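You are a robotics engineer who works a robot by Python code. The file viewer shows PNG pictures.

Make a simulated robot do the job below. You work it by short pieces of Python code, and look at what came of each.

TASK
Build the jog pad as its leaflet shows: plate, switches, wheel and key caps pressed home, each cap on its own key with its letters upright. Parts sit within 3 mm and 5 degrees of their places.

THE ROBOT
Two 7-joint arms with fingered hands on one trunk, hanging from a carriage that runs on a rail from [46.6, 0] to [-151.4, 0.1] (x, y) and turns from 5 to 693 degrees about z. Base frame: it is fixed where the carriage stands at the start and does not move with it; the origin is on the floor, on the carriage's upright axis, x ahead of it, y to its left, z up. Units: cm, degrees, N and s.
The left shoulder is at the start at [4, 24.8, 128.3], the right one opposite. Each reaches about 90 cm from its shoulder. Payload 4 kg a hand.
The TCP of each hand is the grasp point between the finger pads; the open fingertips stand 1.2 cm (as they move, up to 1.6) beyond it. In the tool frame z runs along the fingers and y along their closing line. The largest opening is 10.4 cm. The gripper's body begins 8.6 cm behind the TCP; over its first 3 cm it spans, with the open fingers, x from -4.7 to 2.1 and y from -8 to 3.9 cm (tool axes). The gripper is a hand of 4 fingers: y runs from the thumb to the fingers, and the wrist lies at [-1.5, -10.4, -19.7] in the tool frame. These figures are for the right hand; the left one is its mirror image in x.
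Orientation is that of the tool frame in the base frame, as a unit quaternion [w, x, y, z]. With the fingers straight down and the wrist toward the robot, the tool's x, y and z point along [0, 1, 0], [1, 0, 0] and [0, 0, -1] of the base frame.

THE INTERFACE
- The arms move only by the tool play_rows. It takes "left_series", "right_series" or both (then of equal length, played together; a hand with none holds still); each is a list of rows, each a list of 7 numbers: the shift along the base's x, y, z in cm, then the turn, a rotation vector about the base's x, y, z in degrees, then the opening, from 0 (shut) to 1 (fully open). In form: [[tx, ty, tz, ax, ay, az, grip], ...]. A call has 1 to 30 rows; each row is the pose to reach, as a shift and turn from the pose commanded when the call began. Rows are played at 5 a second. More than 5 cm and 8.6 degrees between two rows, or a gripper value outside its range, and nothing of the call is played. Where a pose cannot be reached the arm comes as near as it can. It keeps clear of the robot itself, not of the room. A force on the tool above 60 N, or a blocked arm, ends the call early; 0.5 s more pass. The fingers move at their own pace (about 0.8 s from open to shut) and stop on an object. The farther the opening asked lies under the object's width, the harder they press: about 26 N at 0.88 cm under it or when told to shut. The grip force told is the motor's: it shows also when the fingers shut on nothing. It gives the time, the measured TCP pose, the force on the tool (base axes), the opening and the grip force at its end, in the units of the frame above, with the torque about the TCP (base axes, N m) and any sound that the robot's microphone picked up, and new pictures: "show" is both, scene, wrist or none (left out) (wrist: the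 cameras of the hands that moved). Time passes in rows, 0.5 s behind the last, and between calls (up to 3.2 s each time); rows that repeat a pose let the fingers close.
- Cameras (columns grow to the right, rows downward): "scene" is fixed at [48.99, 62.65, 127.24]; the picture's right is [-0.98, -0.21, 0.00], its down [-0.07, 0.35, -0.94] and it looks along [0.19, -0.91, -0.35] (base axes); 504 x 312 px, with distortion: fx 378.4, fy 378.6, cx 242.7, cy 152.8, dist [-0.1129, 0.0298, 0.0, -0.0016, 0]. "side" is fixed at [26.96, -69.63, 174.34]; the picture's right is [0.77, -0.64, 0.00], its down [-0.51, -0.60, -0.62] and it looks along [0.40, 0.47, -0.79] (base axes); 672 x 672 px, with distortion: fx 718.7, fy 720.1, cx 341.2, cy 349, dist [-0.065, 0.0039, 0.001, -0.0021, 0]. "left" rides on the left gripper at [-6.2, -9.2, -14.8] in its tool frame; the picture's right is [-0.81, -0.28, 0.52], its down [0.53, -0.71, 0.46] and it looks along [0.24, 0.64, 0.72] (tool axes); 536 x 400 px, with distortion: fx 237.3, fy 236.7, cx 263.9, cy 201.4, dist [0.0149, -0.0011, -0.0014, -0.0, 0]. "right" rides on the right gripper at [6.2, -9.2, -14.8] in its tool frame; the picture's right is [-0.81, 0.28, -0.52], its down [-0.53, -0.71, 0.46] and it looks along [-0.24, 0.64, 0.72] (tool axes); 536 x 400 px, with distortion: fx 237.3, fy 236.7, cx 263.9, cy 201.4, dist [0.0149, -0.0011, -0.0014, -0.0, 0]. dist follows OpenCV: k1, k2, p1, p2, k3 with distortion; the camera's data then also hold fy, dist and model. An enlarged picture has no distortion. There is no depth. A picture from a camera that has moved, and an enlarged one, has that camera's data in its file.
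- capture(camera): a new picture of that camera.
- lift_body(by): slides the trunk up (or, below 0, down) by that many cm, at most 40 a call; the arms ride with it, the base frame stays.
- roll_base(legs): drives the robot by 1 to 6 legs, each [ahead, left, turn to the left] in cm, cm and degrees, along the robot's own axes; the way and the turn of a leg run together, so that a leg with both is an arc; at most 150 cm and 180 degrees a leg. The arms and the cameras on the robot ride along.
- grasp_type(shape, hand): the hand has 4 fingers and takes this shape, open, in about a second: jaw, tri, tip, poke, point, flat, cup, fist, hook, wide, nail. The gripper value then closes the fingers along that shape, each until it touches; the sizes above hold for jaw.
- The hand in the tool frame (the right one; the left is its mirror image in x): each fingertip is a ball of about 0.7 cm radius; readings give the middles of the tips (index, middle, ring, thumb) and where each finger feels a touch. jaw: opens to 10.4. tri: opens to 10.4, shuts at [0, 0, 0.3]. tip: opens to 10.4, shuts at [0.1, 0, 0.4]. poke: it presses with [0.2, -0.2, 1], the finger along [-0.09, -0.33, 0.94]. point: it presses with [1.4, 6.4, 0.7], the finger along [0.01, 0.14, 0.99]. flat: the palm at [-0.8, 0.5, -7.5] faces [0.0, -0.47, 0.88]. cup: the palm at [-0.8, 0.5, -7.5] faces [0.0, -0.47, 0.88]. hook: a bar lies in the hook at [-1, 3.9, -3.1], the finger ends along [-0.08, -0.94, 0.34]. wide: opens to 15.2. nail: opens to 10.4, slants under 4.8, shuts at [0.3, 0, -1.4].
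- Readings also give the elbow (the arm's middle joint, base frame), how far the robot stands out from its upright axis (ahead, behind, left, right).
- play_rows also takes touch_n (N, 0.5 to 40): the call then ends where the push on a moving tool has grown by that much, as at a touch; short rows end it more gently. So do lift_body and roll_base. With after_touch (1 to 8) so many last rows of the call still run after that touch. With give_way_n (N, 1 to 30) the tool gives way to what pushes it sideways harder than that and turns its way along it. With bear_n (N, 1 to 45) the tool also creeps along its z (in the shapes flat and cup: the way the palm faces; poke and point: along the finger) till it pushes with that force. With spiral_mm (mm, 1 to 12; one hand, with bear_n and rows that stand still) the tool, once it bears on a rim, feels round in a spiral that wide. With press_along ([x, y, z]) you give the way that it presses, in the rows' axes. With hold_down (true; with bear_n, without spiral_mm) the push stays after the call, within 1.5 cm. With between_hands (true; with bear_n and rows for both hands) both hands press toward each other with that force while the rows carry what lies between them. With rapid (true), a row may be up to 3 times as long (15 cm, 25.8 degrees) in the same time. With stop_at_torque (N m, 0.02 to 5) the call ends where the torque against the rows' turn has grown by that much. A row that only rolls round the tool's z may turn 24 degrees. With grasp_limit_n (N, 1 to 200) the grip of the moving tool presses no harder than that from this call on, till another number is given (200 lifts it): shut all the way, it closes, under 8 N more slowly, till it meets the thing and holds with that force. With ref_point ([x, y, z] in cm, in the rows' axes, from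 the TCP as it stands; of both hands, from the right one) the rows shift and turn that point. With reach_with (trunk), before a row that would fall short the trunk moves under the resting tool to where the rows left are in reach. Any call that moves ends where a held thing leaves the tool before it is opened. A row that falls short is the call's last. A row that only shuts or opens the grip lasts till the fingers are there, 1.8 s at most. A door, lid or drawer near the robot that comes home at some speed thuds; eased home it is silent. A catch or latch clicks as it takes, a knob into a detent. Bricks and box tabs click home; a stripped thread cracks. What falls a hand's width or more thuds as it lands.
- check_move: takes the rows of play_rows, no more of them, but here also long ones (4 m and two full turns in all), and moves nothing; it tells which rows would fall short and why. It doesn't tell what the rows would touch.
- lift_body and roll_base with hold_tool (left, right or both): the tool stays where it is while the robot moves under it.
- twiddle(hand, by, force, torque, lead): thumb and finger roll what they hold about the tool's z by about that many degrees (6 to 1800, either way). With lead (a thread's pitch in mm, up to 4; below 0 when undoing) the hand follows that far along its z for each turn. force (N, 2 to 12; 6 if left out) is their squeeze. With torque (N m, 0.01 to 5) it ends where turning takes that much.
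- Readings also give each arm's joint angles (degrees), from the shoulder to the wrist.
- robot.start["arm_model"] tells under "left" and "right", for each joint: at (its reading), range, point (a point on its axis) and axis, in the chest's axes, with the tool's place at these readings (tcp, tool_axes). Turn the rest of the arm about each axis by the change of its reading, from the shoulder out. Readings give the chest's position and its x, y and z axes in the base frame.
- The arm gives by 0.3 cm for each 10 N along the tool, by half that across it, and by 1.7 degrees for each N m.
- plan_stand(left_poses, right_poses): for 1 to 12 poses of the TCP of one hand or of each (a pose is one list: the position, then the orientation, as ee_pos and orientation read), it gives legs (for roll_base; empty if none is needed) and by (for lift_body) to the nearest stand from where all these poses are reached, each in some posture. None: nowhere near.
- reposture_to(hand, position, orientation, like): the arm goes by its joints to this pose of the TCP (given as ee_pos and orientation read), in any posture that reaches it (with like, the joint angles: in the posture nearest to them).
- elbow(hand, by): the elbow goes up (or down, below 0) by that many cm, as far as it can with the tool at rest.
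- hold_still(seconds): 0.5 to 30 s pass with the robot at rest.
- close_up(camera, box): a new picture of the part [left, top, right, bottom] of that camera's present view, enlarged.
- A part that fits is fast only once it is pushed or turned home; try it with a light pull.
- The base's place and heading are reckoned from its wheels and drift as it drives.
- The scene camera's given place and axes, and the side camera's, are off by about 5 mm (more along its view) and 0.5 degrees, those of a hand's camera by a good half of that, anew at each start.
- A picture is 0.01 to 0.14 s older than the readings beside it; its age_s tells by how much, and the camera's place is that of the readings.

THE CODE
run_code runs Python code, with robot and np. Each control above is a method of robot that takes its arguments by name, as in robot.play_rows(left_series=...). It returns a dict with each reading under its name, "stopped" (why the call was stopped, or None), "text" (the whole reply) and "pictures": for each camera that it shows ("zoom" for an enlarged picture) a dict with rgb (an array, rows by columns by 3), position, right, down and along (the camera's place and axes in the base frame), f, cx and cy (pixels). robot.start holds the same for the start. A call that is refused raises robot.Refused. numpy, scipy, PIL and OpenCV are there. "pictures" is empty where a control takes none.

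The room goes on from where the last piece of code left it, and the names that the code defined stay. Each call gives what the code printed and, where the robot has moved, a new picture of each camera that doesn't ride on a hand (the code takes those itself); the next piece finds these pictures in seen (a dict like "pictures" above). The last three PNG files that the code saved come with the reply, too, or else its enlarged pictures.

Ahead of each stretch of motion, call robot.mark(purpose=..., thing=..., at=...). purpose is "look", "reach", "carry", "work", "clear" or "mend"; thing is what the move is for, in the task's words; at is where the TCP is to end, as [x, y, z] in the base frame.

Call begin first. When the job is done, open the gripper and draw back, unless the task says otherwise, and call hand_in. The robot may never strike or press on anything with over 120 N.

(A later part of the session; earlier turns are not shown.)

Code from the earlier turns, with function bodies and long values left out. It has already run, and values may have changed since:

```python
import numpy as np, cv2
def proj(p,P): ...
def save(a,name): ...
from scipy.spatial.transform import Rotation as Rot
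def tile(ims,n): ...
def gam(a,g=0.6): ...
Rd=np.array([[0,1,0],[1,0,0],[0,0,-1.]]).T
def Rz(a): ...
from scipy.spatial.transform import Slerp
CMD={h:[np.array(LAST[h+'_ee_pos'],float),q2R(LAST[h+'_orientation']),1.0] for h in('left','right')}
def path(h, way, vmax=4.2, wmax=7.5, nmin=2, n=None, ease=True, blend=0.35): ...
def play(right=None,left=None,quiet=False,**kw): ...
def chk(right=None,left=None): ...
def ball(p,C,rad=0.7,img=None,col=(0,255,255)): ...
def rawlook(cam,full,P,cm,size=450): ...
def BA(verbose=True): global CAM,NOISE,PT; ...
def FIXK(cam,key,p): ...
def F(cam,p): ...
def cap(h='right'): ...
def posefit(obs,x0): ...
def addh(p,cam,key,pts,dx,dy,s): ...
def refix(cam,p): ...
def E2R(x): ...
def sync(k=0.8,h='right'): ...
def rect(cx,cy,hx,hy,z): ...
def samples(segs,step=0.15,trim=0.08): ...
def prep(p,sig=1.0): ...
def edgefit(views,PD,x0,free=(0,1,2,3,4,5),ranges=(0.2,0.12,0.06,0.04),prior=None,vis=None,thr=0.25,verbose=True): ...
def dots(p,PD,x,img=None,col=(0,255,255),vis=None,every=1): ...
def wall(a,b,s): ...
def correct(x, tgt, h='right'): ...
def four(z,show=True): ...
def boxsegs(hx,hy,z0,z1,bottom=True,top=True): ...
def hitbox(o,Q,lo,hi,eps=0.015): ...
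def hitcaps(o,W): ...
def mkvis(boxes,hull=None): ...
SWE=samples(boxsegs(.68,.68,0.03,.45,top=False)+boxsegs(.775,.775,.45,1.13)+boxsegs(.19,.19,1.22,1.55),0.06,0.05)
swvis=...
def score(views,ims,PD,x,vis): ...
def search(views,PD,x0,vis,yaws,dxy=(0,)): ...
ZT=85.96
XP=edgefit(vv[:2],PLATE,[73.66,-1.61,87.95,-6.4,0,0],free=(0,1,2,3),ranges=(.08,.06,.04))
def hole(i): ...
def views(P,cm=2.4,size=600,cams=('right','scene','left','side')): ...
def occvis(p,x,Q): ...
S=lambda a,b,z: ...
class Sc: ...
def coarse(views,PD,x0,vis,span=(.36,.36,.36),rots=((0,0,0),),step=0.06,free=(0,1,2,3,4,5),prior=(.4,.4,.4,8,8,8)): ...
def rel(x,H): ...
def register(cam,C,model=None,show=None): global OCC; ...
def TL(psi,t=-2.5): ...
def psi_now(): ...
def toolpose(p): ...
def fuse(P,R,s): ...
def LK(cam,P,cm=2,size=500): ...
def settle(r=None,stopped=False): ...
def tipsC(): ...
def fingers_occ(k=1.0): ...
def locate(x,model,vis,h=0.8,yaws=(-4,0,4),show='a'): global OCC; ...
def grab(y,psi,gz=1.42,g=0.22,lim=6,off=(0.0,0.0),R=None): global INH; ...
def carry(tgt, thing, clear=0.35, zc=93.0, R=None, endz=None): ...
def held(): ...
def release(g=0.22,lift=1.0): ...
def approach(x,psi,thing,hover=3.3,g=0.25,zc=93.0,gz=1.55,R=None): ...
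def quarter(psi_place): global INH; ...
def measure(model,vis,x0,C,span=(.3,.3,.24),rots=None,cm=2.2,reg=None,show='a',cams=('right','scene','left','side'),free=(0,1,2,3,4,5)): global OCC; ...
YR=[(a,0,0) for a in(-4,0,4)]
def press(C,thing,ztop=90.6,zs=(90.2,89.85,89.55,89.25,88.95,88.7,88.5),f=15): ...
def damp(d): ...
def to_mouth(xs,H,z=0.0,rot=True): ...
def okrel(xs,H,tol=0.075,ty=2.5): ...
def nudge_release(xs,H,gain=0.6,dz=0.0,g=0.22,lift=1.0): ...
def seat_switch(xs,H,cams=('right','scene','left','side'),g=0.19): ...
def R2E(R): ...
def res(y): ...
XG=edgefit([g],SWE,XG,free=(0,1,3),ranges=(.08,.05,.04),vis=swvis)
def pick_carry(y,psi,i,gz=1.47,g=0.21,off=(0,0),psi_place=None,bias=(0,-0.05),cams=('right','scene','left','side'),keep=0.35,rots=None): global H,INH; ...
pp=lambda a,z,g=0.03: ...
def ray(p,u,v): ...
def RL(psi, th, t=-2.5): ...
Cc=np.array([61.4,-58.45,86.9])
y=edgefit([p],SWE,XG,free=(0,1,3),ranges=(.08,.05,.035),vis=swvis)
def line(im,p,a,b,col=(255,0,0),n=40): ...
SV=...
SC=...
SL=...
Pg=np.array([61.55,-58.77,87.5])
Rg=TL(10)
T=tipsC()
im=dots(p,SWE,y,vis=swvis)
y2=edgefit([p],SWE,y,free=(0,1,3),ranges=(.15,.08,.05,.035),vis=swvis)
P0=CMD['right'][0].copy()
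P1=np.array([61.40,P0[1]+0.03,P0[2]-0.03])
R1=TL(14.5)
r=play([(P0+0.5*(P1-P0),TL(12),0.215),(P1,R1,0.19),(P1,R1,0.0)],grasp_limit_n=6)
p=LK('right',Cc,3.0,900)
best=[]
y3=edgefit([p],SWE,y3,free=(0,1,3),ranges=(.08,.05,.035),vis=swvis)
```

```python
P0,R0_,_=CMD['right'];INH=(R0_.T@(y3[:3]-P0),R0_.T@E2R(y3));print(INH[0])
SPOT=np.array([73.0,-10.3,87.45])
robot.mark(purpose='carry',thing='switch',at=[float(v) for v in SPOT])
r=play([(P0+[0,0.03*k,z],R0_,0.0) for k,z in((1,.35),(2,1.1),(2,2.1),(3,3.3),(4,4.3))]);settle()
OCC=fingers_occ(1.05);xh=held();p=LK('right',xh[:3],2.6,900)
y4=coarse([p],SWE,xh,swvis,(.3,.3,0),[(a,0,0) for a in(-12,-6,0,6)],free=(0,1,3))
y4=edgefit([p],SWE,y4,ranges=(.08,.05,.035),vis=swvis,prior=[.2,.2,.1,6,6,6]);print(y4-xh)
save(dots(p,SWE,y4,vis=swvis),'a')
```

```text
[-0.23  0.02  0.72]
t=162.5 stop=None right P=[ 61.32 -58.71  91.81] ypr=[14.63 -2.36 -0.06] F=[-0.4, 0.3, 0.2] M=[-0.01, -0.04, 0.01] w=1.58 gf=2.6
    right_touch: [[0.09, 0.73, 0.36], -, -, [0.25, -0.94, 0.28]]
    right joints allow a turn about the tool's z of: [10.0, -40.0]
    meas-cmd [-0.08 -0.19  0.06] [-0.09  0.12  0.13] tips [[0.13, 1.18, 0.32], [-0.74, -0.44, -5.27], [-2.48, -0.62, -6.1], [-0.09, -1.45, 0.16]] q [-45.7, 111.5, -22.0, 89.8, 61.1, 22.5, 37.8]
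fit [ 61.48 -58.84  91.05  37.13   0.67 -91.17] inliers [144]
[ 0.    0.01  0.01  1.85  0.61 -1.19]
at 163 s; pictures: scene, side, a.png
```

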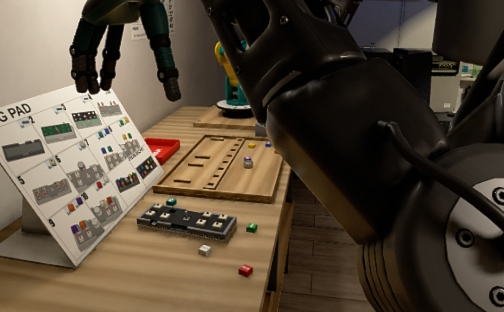

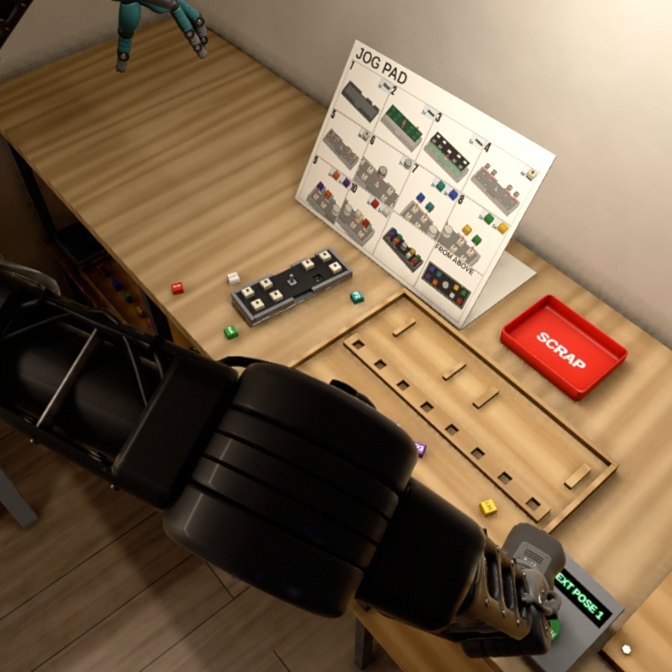

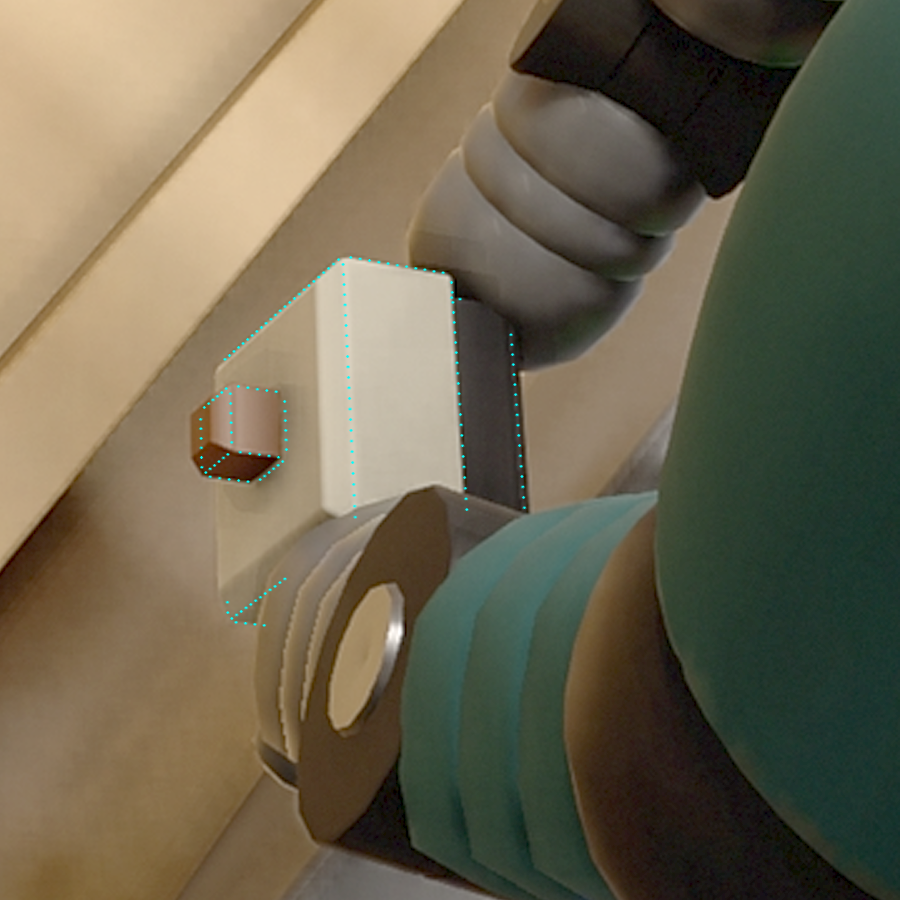

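```python
P0,R0_,_=CMD['right'];INH=(R0_.T@(y4[:3]-P0),R0_.T@E2R(y4))
tgt=np.array([73.0,-10.9,ZT+0.775,6,0,-90])
Rt=E2R(tgt)@INH[1].T;Pt=tgt[:3]-Rt@INH[0];print(Pt,Rot.from_matrix(Rt@Rd.T).as_euler('ZYX',degrees=True))
d=Pt-P0;d[2]=0;u=d/np.linalg.norm(d)
ps=path('right',[(P0+u*2+[0,0,1.0],None,None),(np.r_[(Pt-u*2.2)[:2],92.6],Rt,None),(Pt+[0,0,2.2],Rt,None),(Pt+[0,0,0.45],Rt,None)],vmax=3.6)
chk(ps);r=play(ps);settle()
OCC=fingers_occ(1.05);xh=held();v=views(xh[:3]+[0,.7,0],2.6,560)
y5=coarse(v,SWE,xh,swvis,(.24,.24,.24),[(a,0,0) for a in(-4,0,4)])
y5=edgefit(v,SWE,y5,ranges=(.08,.05,.035),vis=swvis,prior=[.2,.2,.2,6,6,6]);print(y5-xh)
save(tile([dots(p,SWE,y5,vis=swvis) for p in v],2),'a')
```

```text
[ 73.01 -10.69  87.45] [-16.63  -2.61   1.34]
every row is in reach
right fingertips at the last pose, as now bent (base frame): [[74.0, -11.0, 87.7], [72.0, -11.5, 93.2], [71.3, -13.0, 94.0], [71.5, -10.3, 87.7]]
t=167.3 stop=None right P=[ 72.83 -10.63  88.  ] ypr=[-16.28  -2.54   1.1 ] F=[-0.3, 0.2, -0.5] M=[0.0, 0.0, -0.05] w=1.13 gf=2.7
    right_touch: [[0.04, 0.64, 0.39], -, -, [0.18, -0.85, 0.34]]
    right joints allow a turn about the tool's z of: [90.0, -230.0]
    meas-cmd [-0.18  0.06  0.1 ] [-0.21  0.13  0.34] tips [[0.1, 1.24, 0.39], [-0.74, -0.44, -5.27], [-2.48, -0.62, -6.1], [0.16, -1.47, 0.27]] q [28.2, 29.1, -62.9, 99.1, -0.5, -77.5, 80.1]
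fit [ 72.86 -10.84  87.04   0.53   1.57 -93.52] inliers [78, 177, 155, 75]
[-0.05  0.06 -0.16 -5.63  1.51 -3.42]
at 167 s; pictures: scene, side, a.png
```

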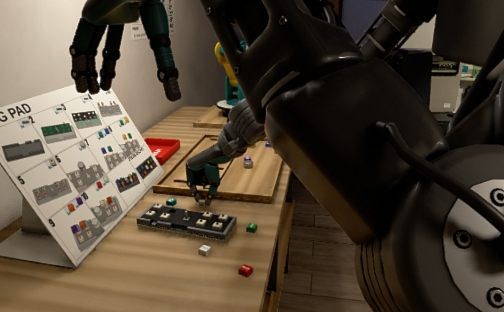

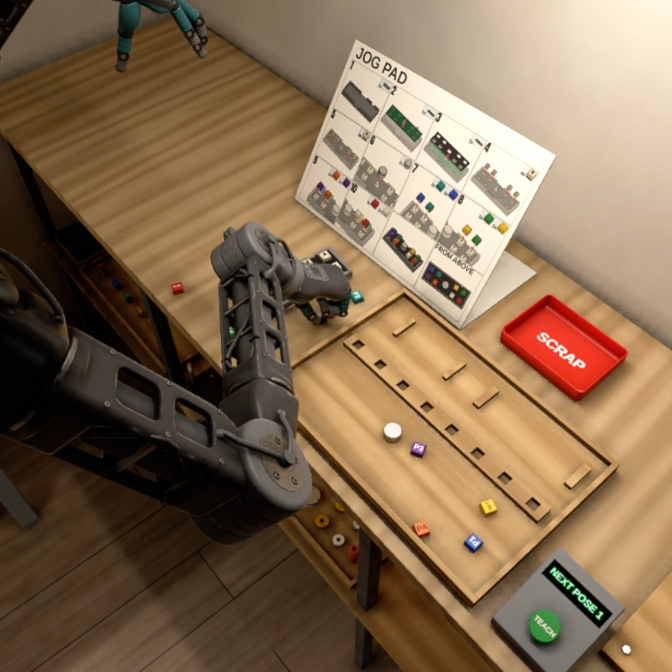

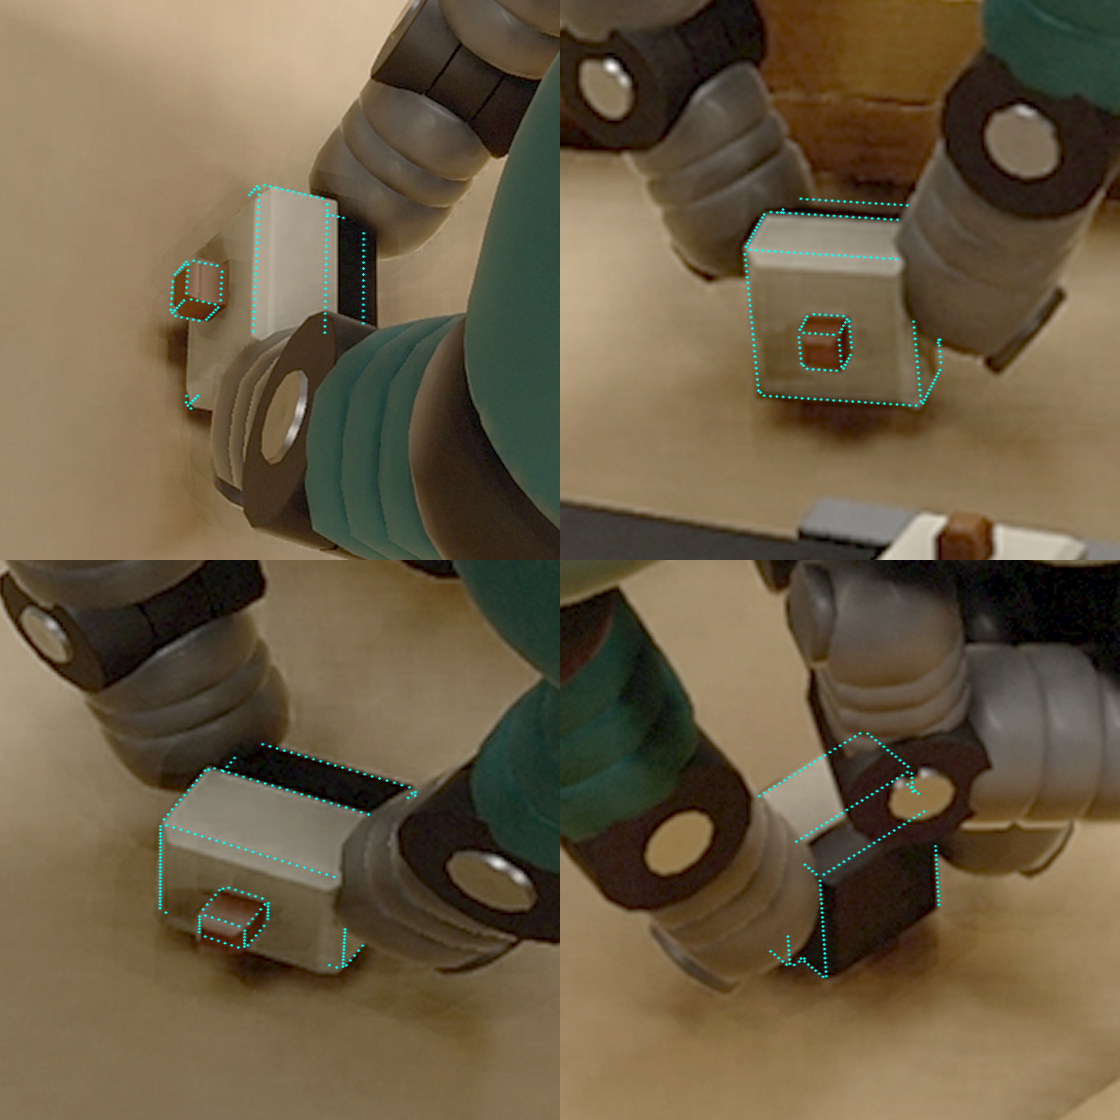

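```python
P0,R0_,_=CMD['right'];P1=P0-[0,0,0.27]
r=play([(P0-[0,0,.17],R0_,0.0),(P1,R0_,0.0),(P1,R0_,0.15),(P1,R0_,0.22),(P1+[0,0,.25],R0_,0.27)]);settle()
OCC=fingers_occ(1.05);x0=np.array([y5[0],y5[1],ZT+.775,y5[3],0,-90]);v=views(x0[:3]+[0,.7,0],2.6,560)
y6=coarse(v[1:],SWE,x0,swvis,(.24,.24,.12),[(a,0,0) for a in(-8,-4,0,4,8)],free=(0,1,2,3))
y6=edgefit(v[1:],SWE,y6,free=(0,1,2,3),ranges=(.08,.05,.035),vis=swvis)
y6h=edgefit(v[:1],SWE,y6,free=(0,1,3),ranges=(.15,.08,.05,.035),vis=swvis);print(y6h-y6)
save(tile([dots(p,SWE,y6,vis=swvis) for p in v],2),'a')
```

```text
t=169.5 stop=None right P=[ 72.8  -10.67  87.99] ypr=[-16.28  -2.54   1.1 ] F=[-0.1, -0.6, 0.1] M=[-0.01, 0.0, 0.0] w=2.8 gf=0.0
    right joints allow a turn about the tool's z of: [90.0, -230.0]
    meas-cmd [-0.11  0.01  0.09] [-0.1   0.08  0.18] tips [[0.06, 2.1, 0.41], [-0.88, -0.39, -4.67], [-2.55, -0.68, -5.54], [0.01, -2.21, 0.26]] q [28.1, 29.1, -62.8, 99.2, -0.6, -77.4, 80.0]
fit [ 72.87 -10.83  86.71   2.43   0.   -90.  ] inliers [266, 244, 173]
fit [ 72.85 -10.93  86.71   2.03   0.   -90.  ] inliers [200]
[-0.02 -0.1   0.   -0.4   0.    0.  ]
at 169 s; pictures: scene, side, a.png
```

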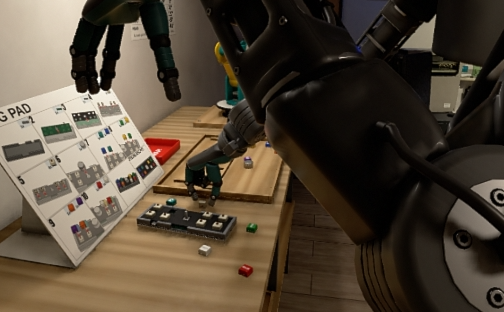

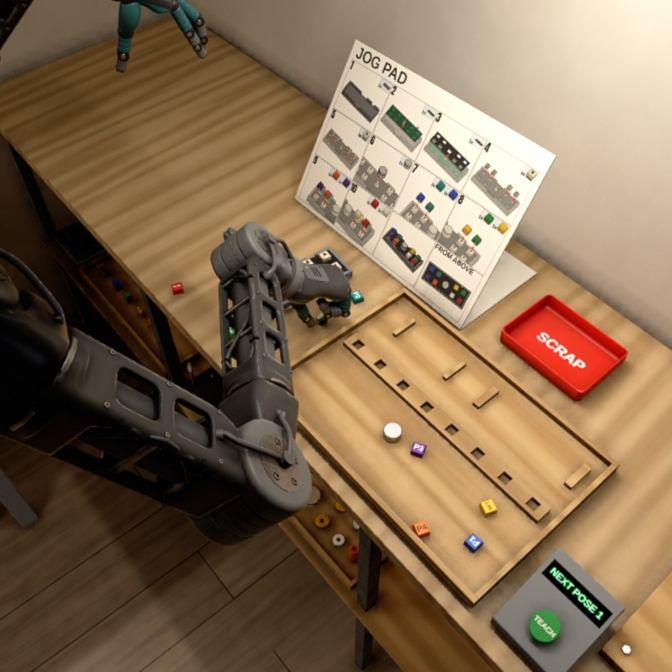

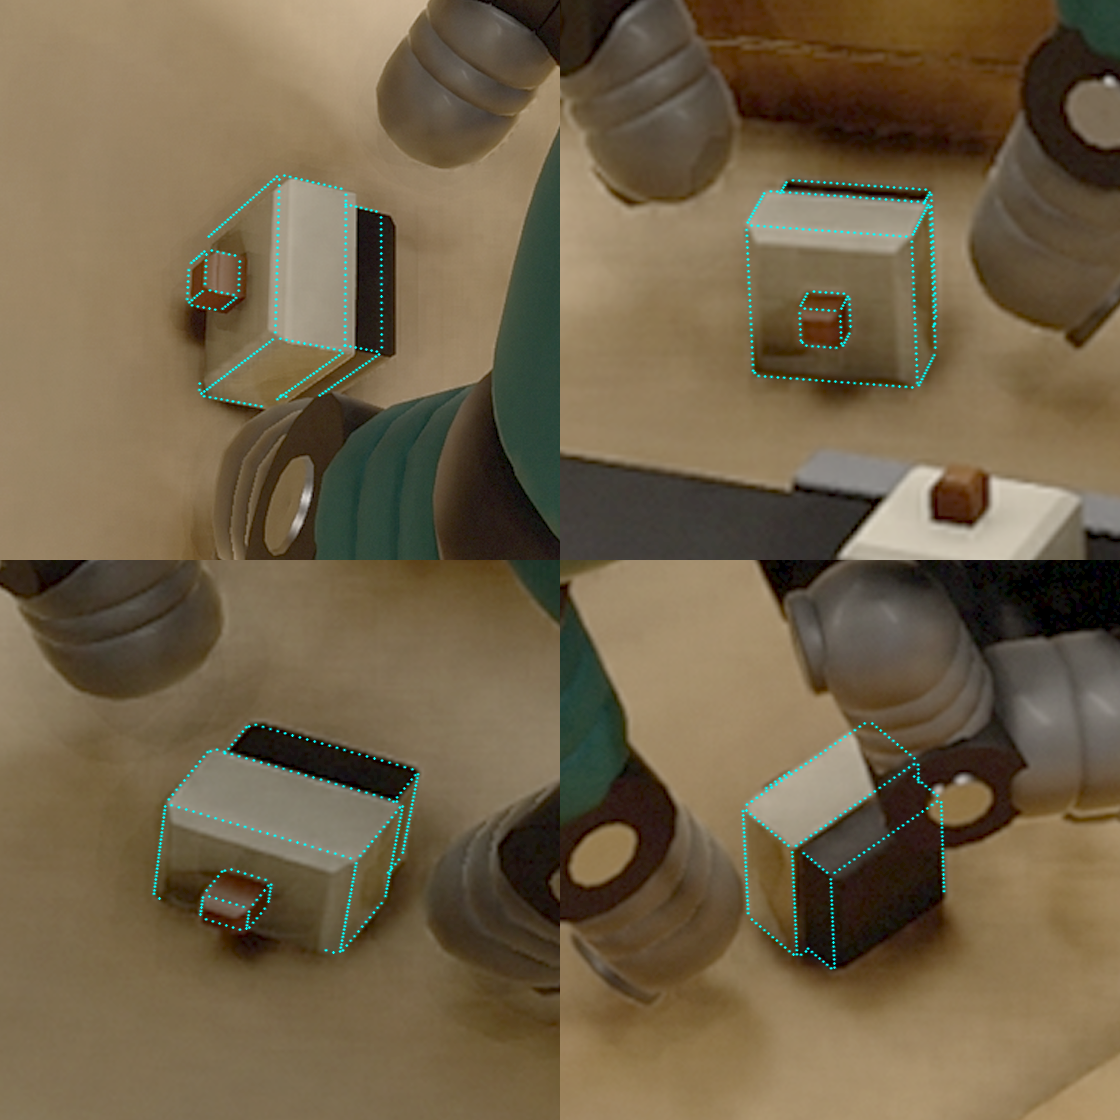

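```python
CMD['right'][0]=CMD['right'][0]-(y6h-y6)[:3]
BC=np.array([0.11,-0.06,0.34])
Rp=RL(y6[3],-45);sdir=E2R(y6)[:,2]
Gc=y6[:3]+sdir*1.0+[0,0,0.32]
Pp=Gc-Rp@BC
robot.mark(purpose='reach',thing='switch',at=[float(a) for a in Pp])
ps=path('right',[(Pp+[0,0,0.35],Rp,0.23)],wmax=7.0)
chk(ps);r=play(ps);settle()
OCC=fingers_occ(1.05);v=views(y6[:3]+sdir*.8+[0,0,.4],2.8,560);T=tipsC();print(T,Gc)
y6h=coarse(v[:1],SWE,y6,swvis,(.3,.3,0),[(0,0,0)],free=(0,1,3));print(y6h-y6)
save(tile([ball(p,T[3],.75,ball(p,T[0],.7,dots(p,SWE,y6,vis=swvis))) for p in v],2),'a')
```

```text
every row is in reach
right fingertips at the last pose, as now bent (base frame): [[75.0, -9.9, 87.5], [72.1, -7.2, 91.7], [71.8, -7.7, 93.4], [70.7, -10.2, 87.5]]
t=171.5 stop=None right P=[72.8  -9.95 87.59] ypr=[  3.97  -1.96 -44.92] F=[0.3, 0.0, -0.1] M=[0.0, 0.03, 0.0] w=2.48 gf=0.1
    right joints allow a turn about the tool's z of: [60.0, -140.0]
    meas-cmd [-0.06 -0.29 -0.11] [ 0.12 -0.18 -0.23] tips [[0.15, 2.04, 0.41], [-0.88, -0.39, -4.67], [-2.55, -0.68, -5.54], [0.06, -2.01, 0.33]] q [39.9, 12.5, -82.2, 79.4, -11.6, -97.4, 52.7]
[[ 74.92  -9.86  87.34]
 [ 72.15  -7.19  91.57]
 [ 71.84  -7.78  93.36]
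 [ 70.88 -10.16  87.32]] [72.83 -9.83 87.03]
[ 0.09 -0.25  0.   -0.07  0.    0.  ]
at 172 s; pictures: scene, side, a.png
```

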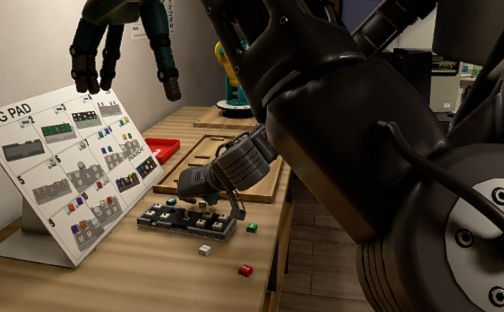

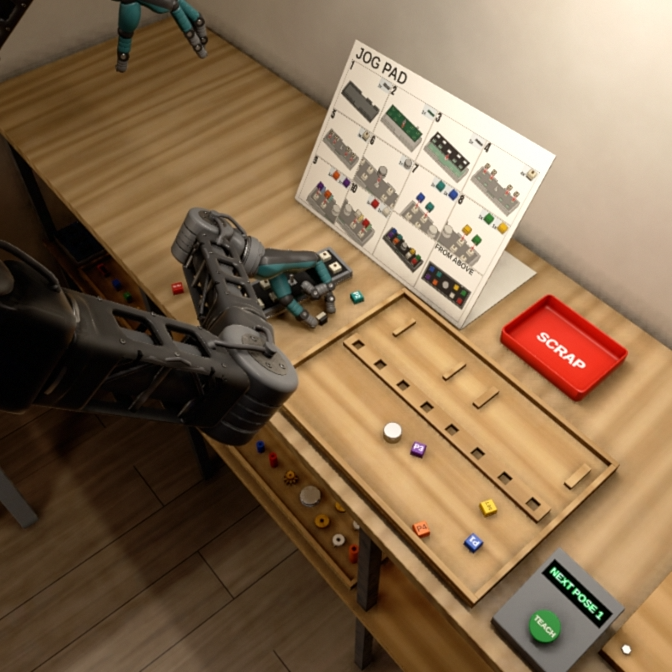

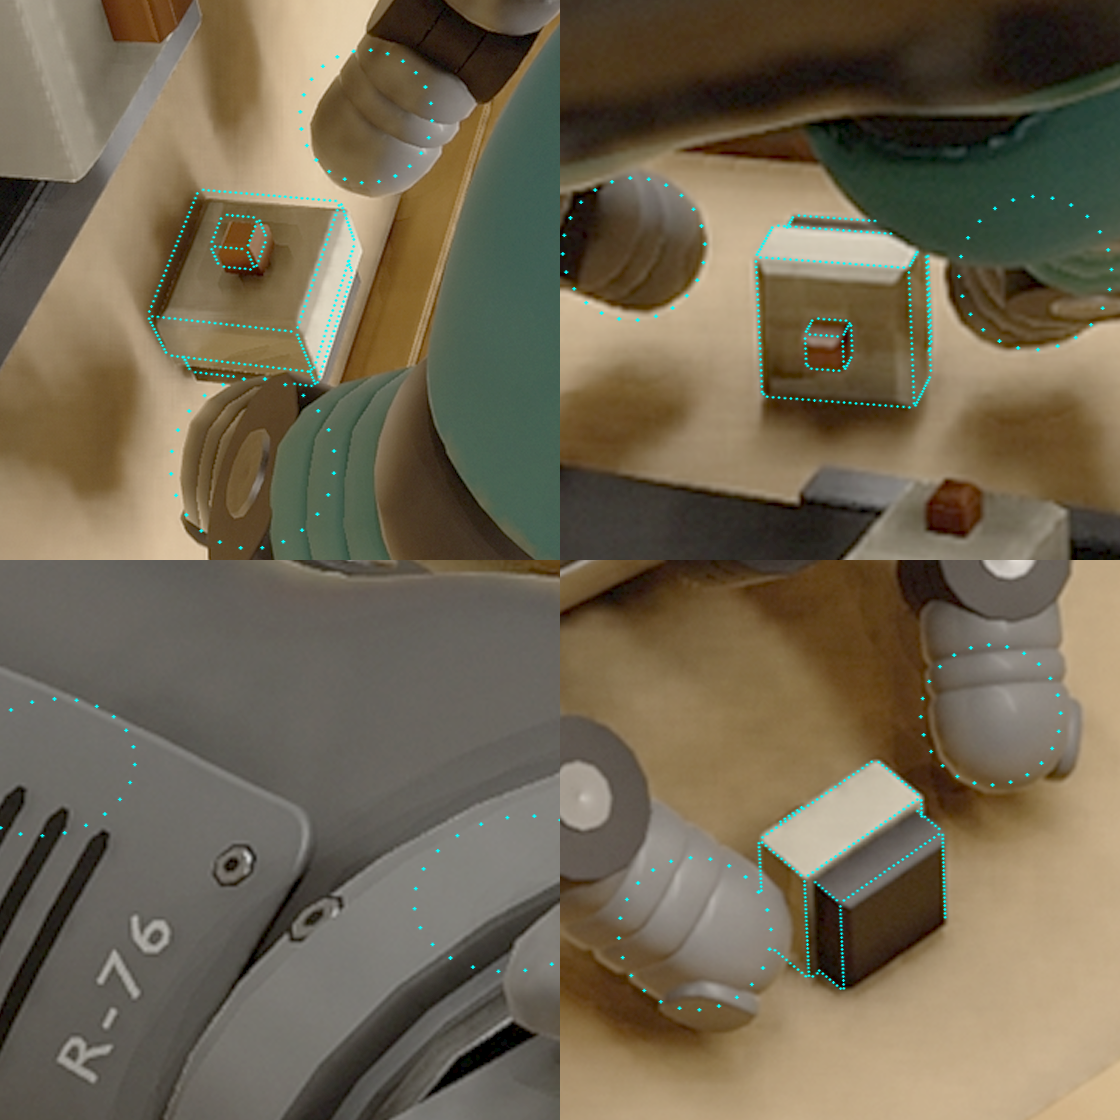

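```python
P0,R0_,_=CMD['right'];P1=P0+[-0.05,0.13,-0.26]
r=play([(P0+(P1-P0)*.6,R0_,0.215),(P1,R0_,0.2),(P1,R0_,0.0)],grasp_limit_n=7)
OCC=fingers_occ(1.0);v=views(y6[:3]+sdir*.8+[0,0,.2],2.4,560,('right','scene','side'));T=tipsC();print(T)
y7=coarse(v[1:],SWE,y6,swvis,(.24,.24,0.06),[(a,0,0) for a in(-3,0,3)]);y7=edgefit(v[1:],SWE,y7,ranges=(.05,.035),vis=swvis,prior=[.2,.2,.1,5,3,3])
print((T[[0,3]]-y7[:3])@E2R(y7))
save(tile([ball(p,T[3],.75,ball(p,T[0],.7,dots(p,SWE,y7,vis=swvis))) for p in v],3),'a')
```

```text
t=172.8 stop=None right P=[72.85 -9.65 87.43] ypr=[  3.99  -2.04 -44.64] F=[-0.1, 0.5, 0.3] M=[0.0, -0.03, -0.01] w=1.26 gf=6.6
    right_touch: [[-0.07, 0.8, 0.37], -, -, [0.02, -0.8, 0.26]]
    right joints allow a turn about the tool's z of: [60.0, -140.0]
    meas-cmd [0.04 0.05 0.03] [ 0.36 -0.11 -0.11] tips [[0.02, 1.33, 0.4], [-0.96, -0.32, -4.67], [-2.55, -0.68, -5.54], [0.01, -1.37, 0.24]] q [39.7, 12.3, -82.2, 79.1, -11.6, -97.2, 52.9]
[[74.17 -9.87 87.15]
 [72.17 -7.11 91.37]
 [71.79 -7.65 93.1 ]
 [71.46 -9.96 87.18]]
fit [ 73.04 -10.9   86.73   1.86   1.03 -90.14] inliers [155, 168]
[[ 1.15 -0.45  0.99]
 [-1.55 -0.43  0.99]]
at 173 s; pictures: scene, side, a.png
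```

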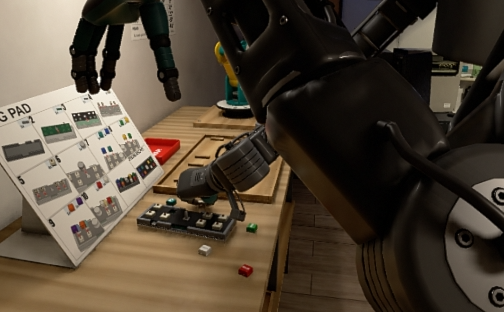

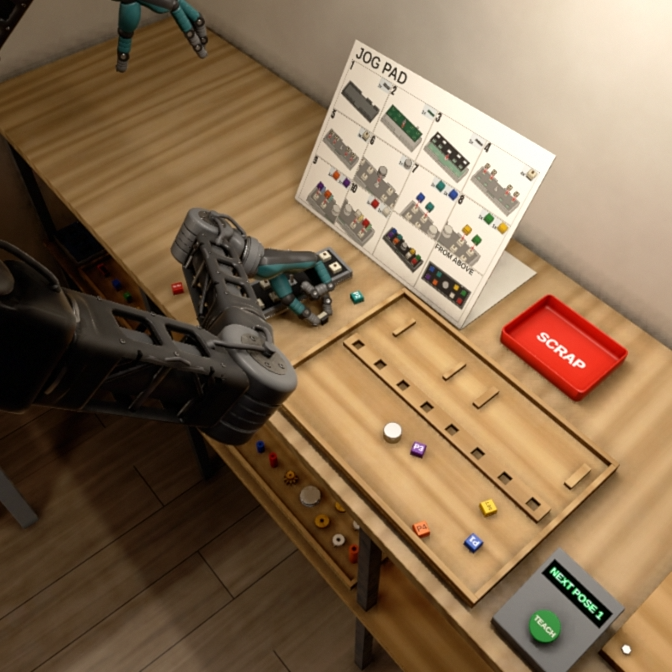

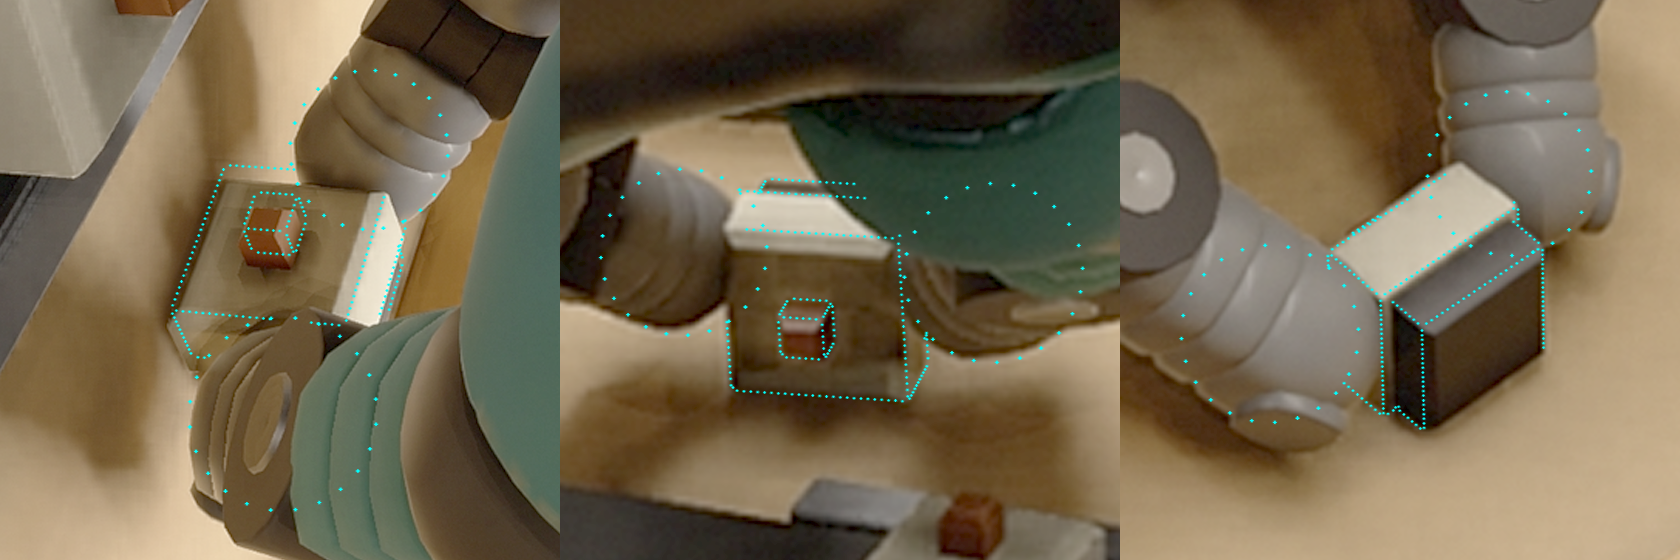

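```python
P0,R0_,_=CMD['right'];yy=y7.copy();yy[0]-=0.12;yy[4]=0.3
INH=(R0_.T@(yy[:3]-P0),R0_.T@E2R(yy));H=hole(6)
tgt=np.array([*H,XP[3],0,0]);Rt=E2R(tgt)@INH[1].T;Pt=H-Rt@INH[0]
print(Pt,np.degrees(Rot.from_matrix(Rt@RL(XP[3],45).T).as_rotvec()))
robot.mark(purpose='carry',thing='switch',at=[float(a) for a in Pt])
sl=Slerp([0,1],Rot.from_matrix([R0_,Rt]));Rm=lambda f:sl(f).as_matrix()
ps=path('right',[(P0+[0,0,1.6],Rm(0.06),None),(P0+[1.2,1.2,4.2],Rm(0.35),None),(Pt+[-.5,-1,3.2],Rm(0.8),None),(Pt+[0,0,1.7],Rt,None),(Pt+[0,0,0.6],Rt,None)],vmax=2.5,wmax=7.5)
print(len(ps));chk(ps);r=play(ps);settle()
xs,v=measure(SWE,swvis,held(),H+[0,0,1]);rel(xs,H)
```

```text
[77.29 -4.36 89.13] [ 0.13 -0.51 -0.43]
15
every row is in reach
right fingertips at the last pose, as now bent (base frame): [[78.6, -4.2, 89.7], [76.3, -8.2, 92.5], [75.6, -9.9, 91.9], [75.9, -3.9, 89.6]]
t=176.3 stop=None right P=[77.37 -4.46 89.89] ypr=[-9.09 -2.18 45.41] F=[0.4, 0.9, -0.2] M=[0.04, 0.02, -0.01] w=1.25 gf=6.6
    right_touch: [[-0.01, 0.75, 0.41], -, -, [-0.06, -0.71, 0.3]]
    right joints allow a turn about the tool's z of: [170.0, -170.0]
    meas-cmd [ 0.08 -0.1   0.16] [ 0.18  0.04 -0.22] tips [[0.09, 1.32, 0.38], [-0.73, -0.36, -5.89], [-2.56, -0.49, -6.52], [0.0, -1.35, 0.23]] q [20.4, 32.0, -51.5, 91.0, 16.3, -25.2, 80.9]
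right reg [ 0.07 -0.06  0.08 -0.11]; left [0.02 0.  ]; fit [77.66 -3.77 88.64 -6.4  -1.17  0.14] inliers [156, 176, 205, 7]
rel [ 0.23 -0.05  0.71] yaw 0.3 pitch -1.2 roll 0.1
at 176 s; pictures: scene, side, a.png
```

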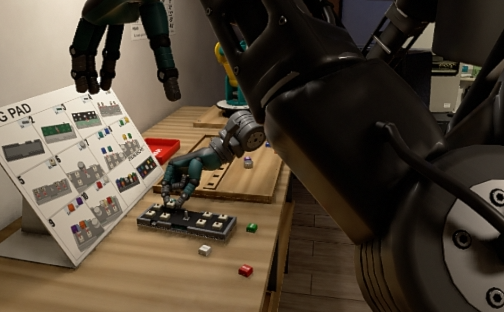

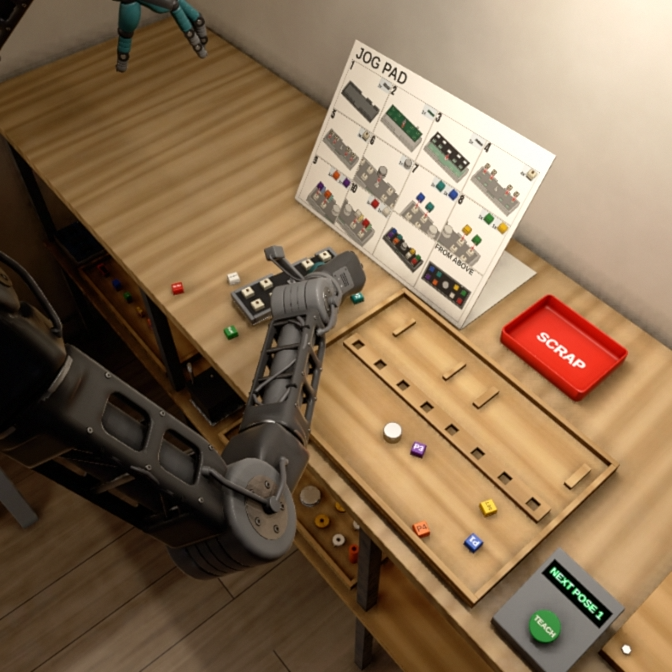

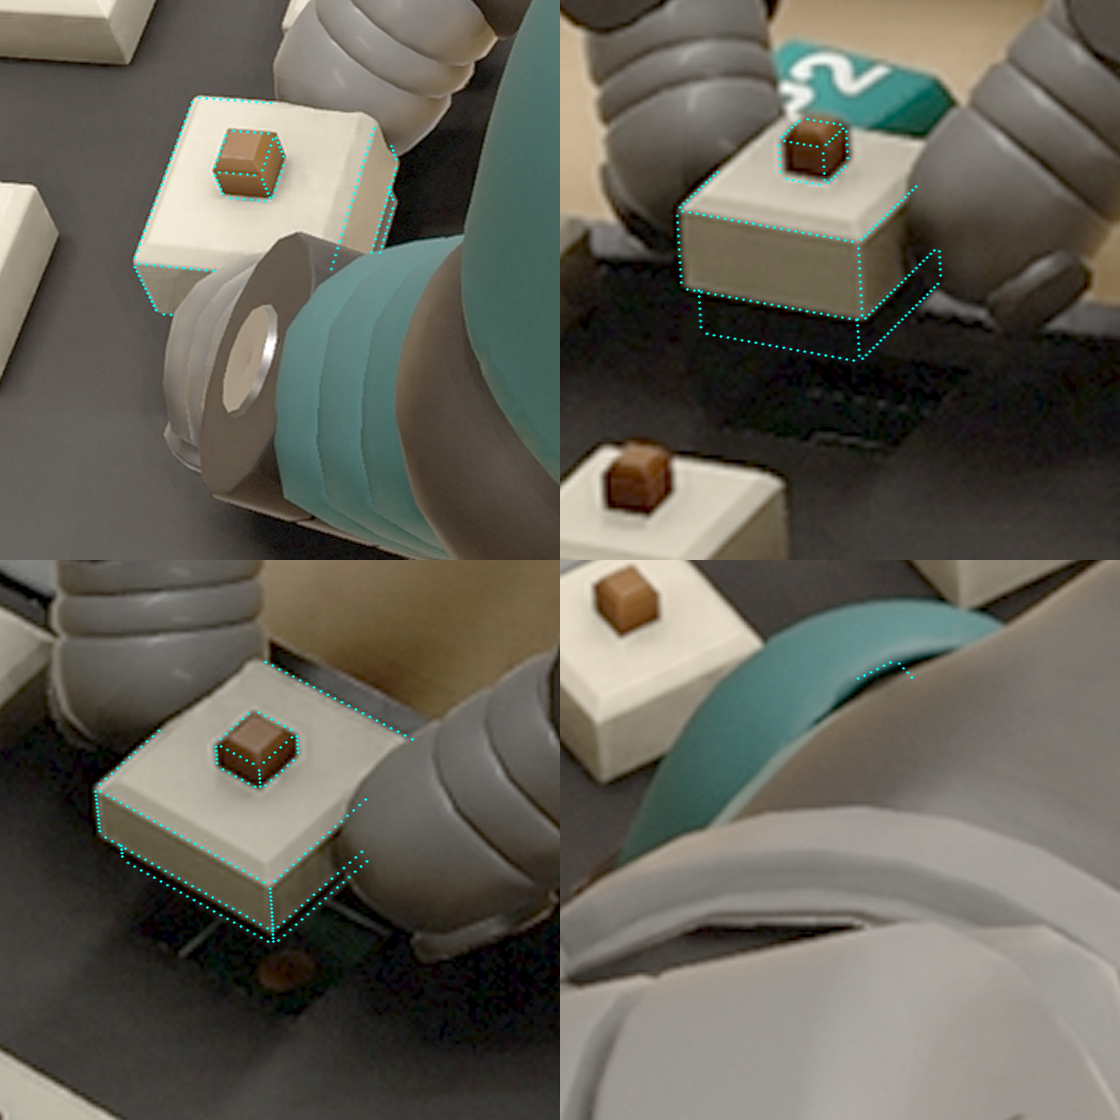

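```python
C3=('right','scene','left')
tg=to_mouth(xs,H,0.0,rot=False)
xs,v=measure(SWE,swvis,tg,H+[0,0,.7],span=(.18,.18,.18),rots=YR,show='b',cams=C3);rel(xs,H);print(okrel(xs,H,0.065))
```

```text
t=177.1 stop=None right P=[77.09 -4.49 89.28] ypr=[-9.09 -2.18 45.41] F=[-1.8, -2.3, 2.9] M=[0.02, 0.05, 0.03] w=1.25 gf=6.7
    right_touch: [[0.16, 0.74, 0.33], -, -, [-0.22, -1.02, 0.65]]
    right joints allow a turn about the tool's z of: [180.0, -130.0]
    meas-cmd [-0.22 -0.09  0.08] [ 0.05  0.06 -0.09] tips [[0.09, 1.32, 0.38], [-0.73, -0.36, -5.89], [-2.56, -0.49, -6.52], [0.0, -1.35, 0.23]] q [20.0, 31.5, -51.4, 90.1, 15.9, -24.5, 80.8]
right reg [-0.02 -0.    0.12 -0.2 ]; left [ 0.02 -0.  ]; fit [77.55 -3.69 88.05 -7.17 -0.63  0.55] inliers [153, 180, 189]
rel [0.11 0.02 0.12] yaw -0.5 pitch -0.6 roll 0.5
False
at 177 s; pictures: scene, side, b.png
```

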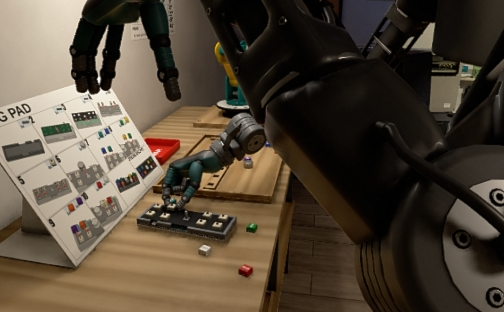

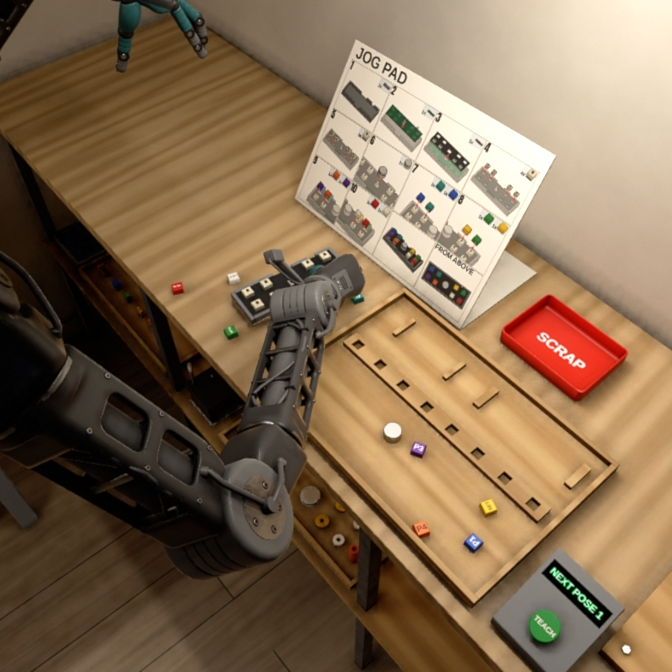

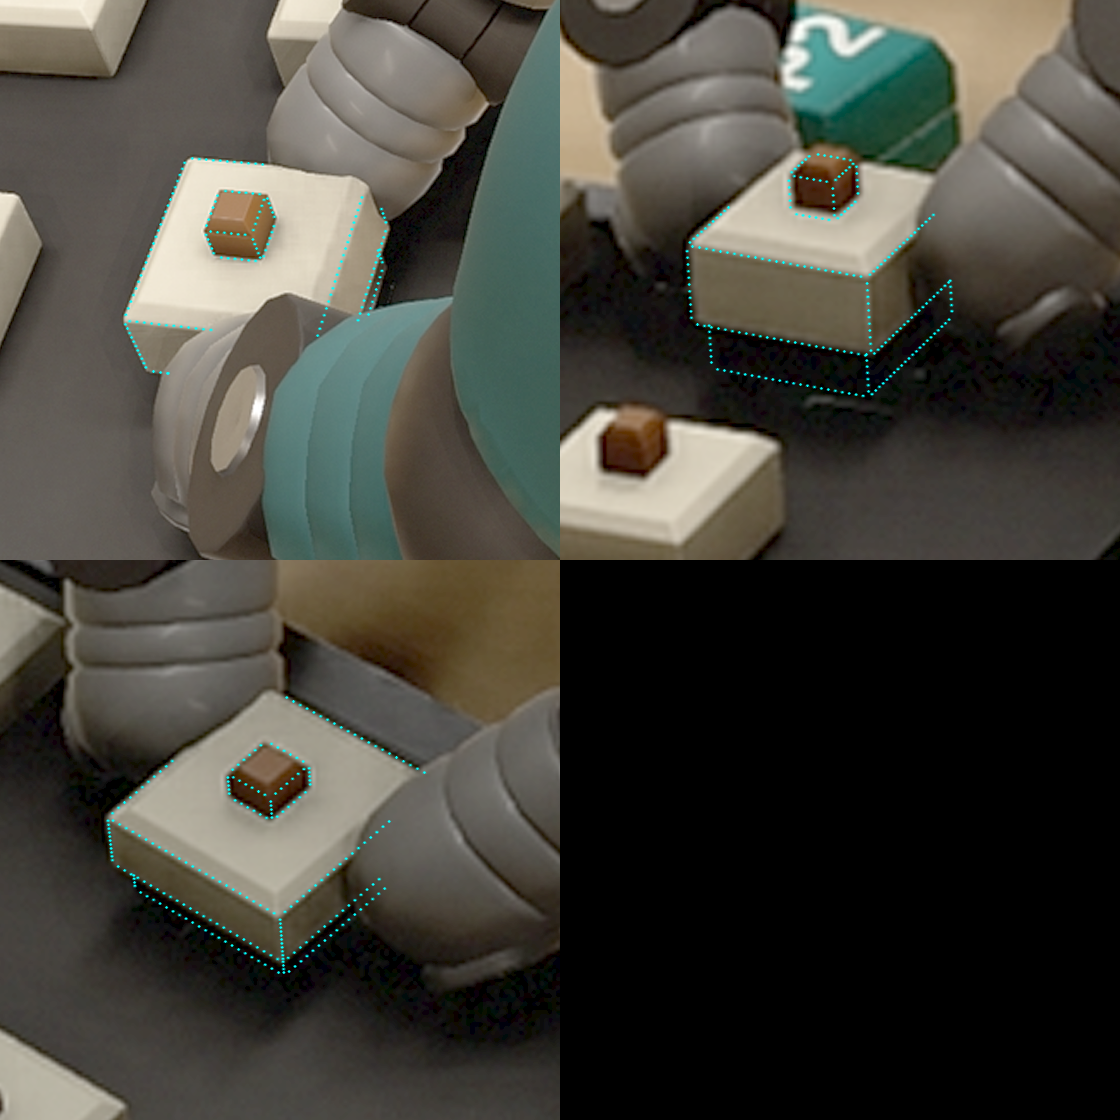

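```python
P0,R0_,_=CMD['right'];e1=Rz(XP[3])[:,0];e2=Rz(XP[3])[:,1]
P1=P0-0.06*e1
r=play([(P1+[0,0,0.05],R0_,0.0),(P1+[0,0,0.02],R0_,0.0)])
xs,v=measure(SWE,swvis,xs-[*(0.07*e1),0,0,0],H+[0,0,.7],span=(.18,.18,.12),rots=YR,show='b',cams=C3);rel(xs,H);print(okrel(xs,H,0.065))
```

```text
t=177.8 stop=None right P=[77.05 -4.5  89.26] ypr=[-9.09 -2.18 45.41] F=[-0.1, -1.1, 2.6] M=[-0.01, 0.08, 0.04] w=1.25 gf=6.9
    right_touch: [[0.11, 0.84, 0.37], -, -, [0.0, -0.91, 0.55]]
    right joints allow a turn about the tool's z of: [180.0, -140.0]
    meas-cmd [-0.18 -0.09 -0.08] [ 0.05  0.06 -0.09] tips [[-0.03, 1.38, 0.36], [-0.73, -0.36, -5.89], [-2.56, -0.49, -6.52], [0.15, -1.27, 0.28]] q [19.9, 31.5, -51.4, 90.2, 15.8, -24.5, 80.8]
right reg [-0.03 -0.04 -0.   -0.33]; left [0.03 0.  ]; fit [77.53 -3.7  88.02 -7.29  0.21  1.17] inliers [129, 186, 190]
rel [0.09 0.01 0.09] yaw -0.6 pitch 0.2 roll 1.2
False
at 178 s; pictures: scene, side, b.png
```

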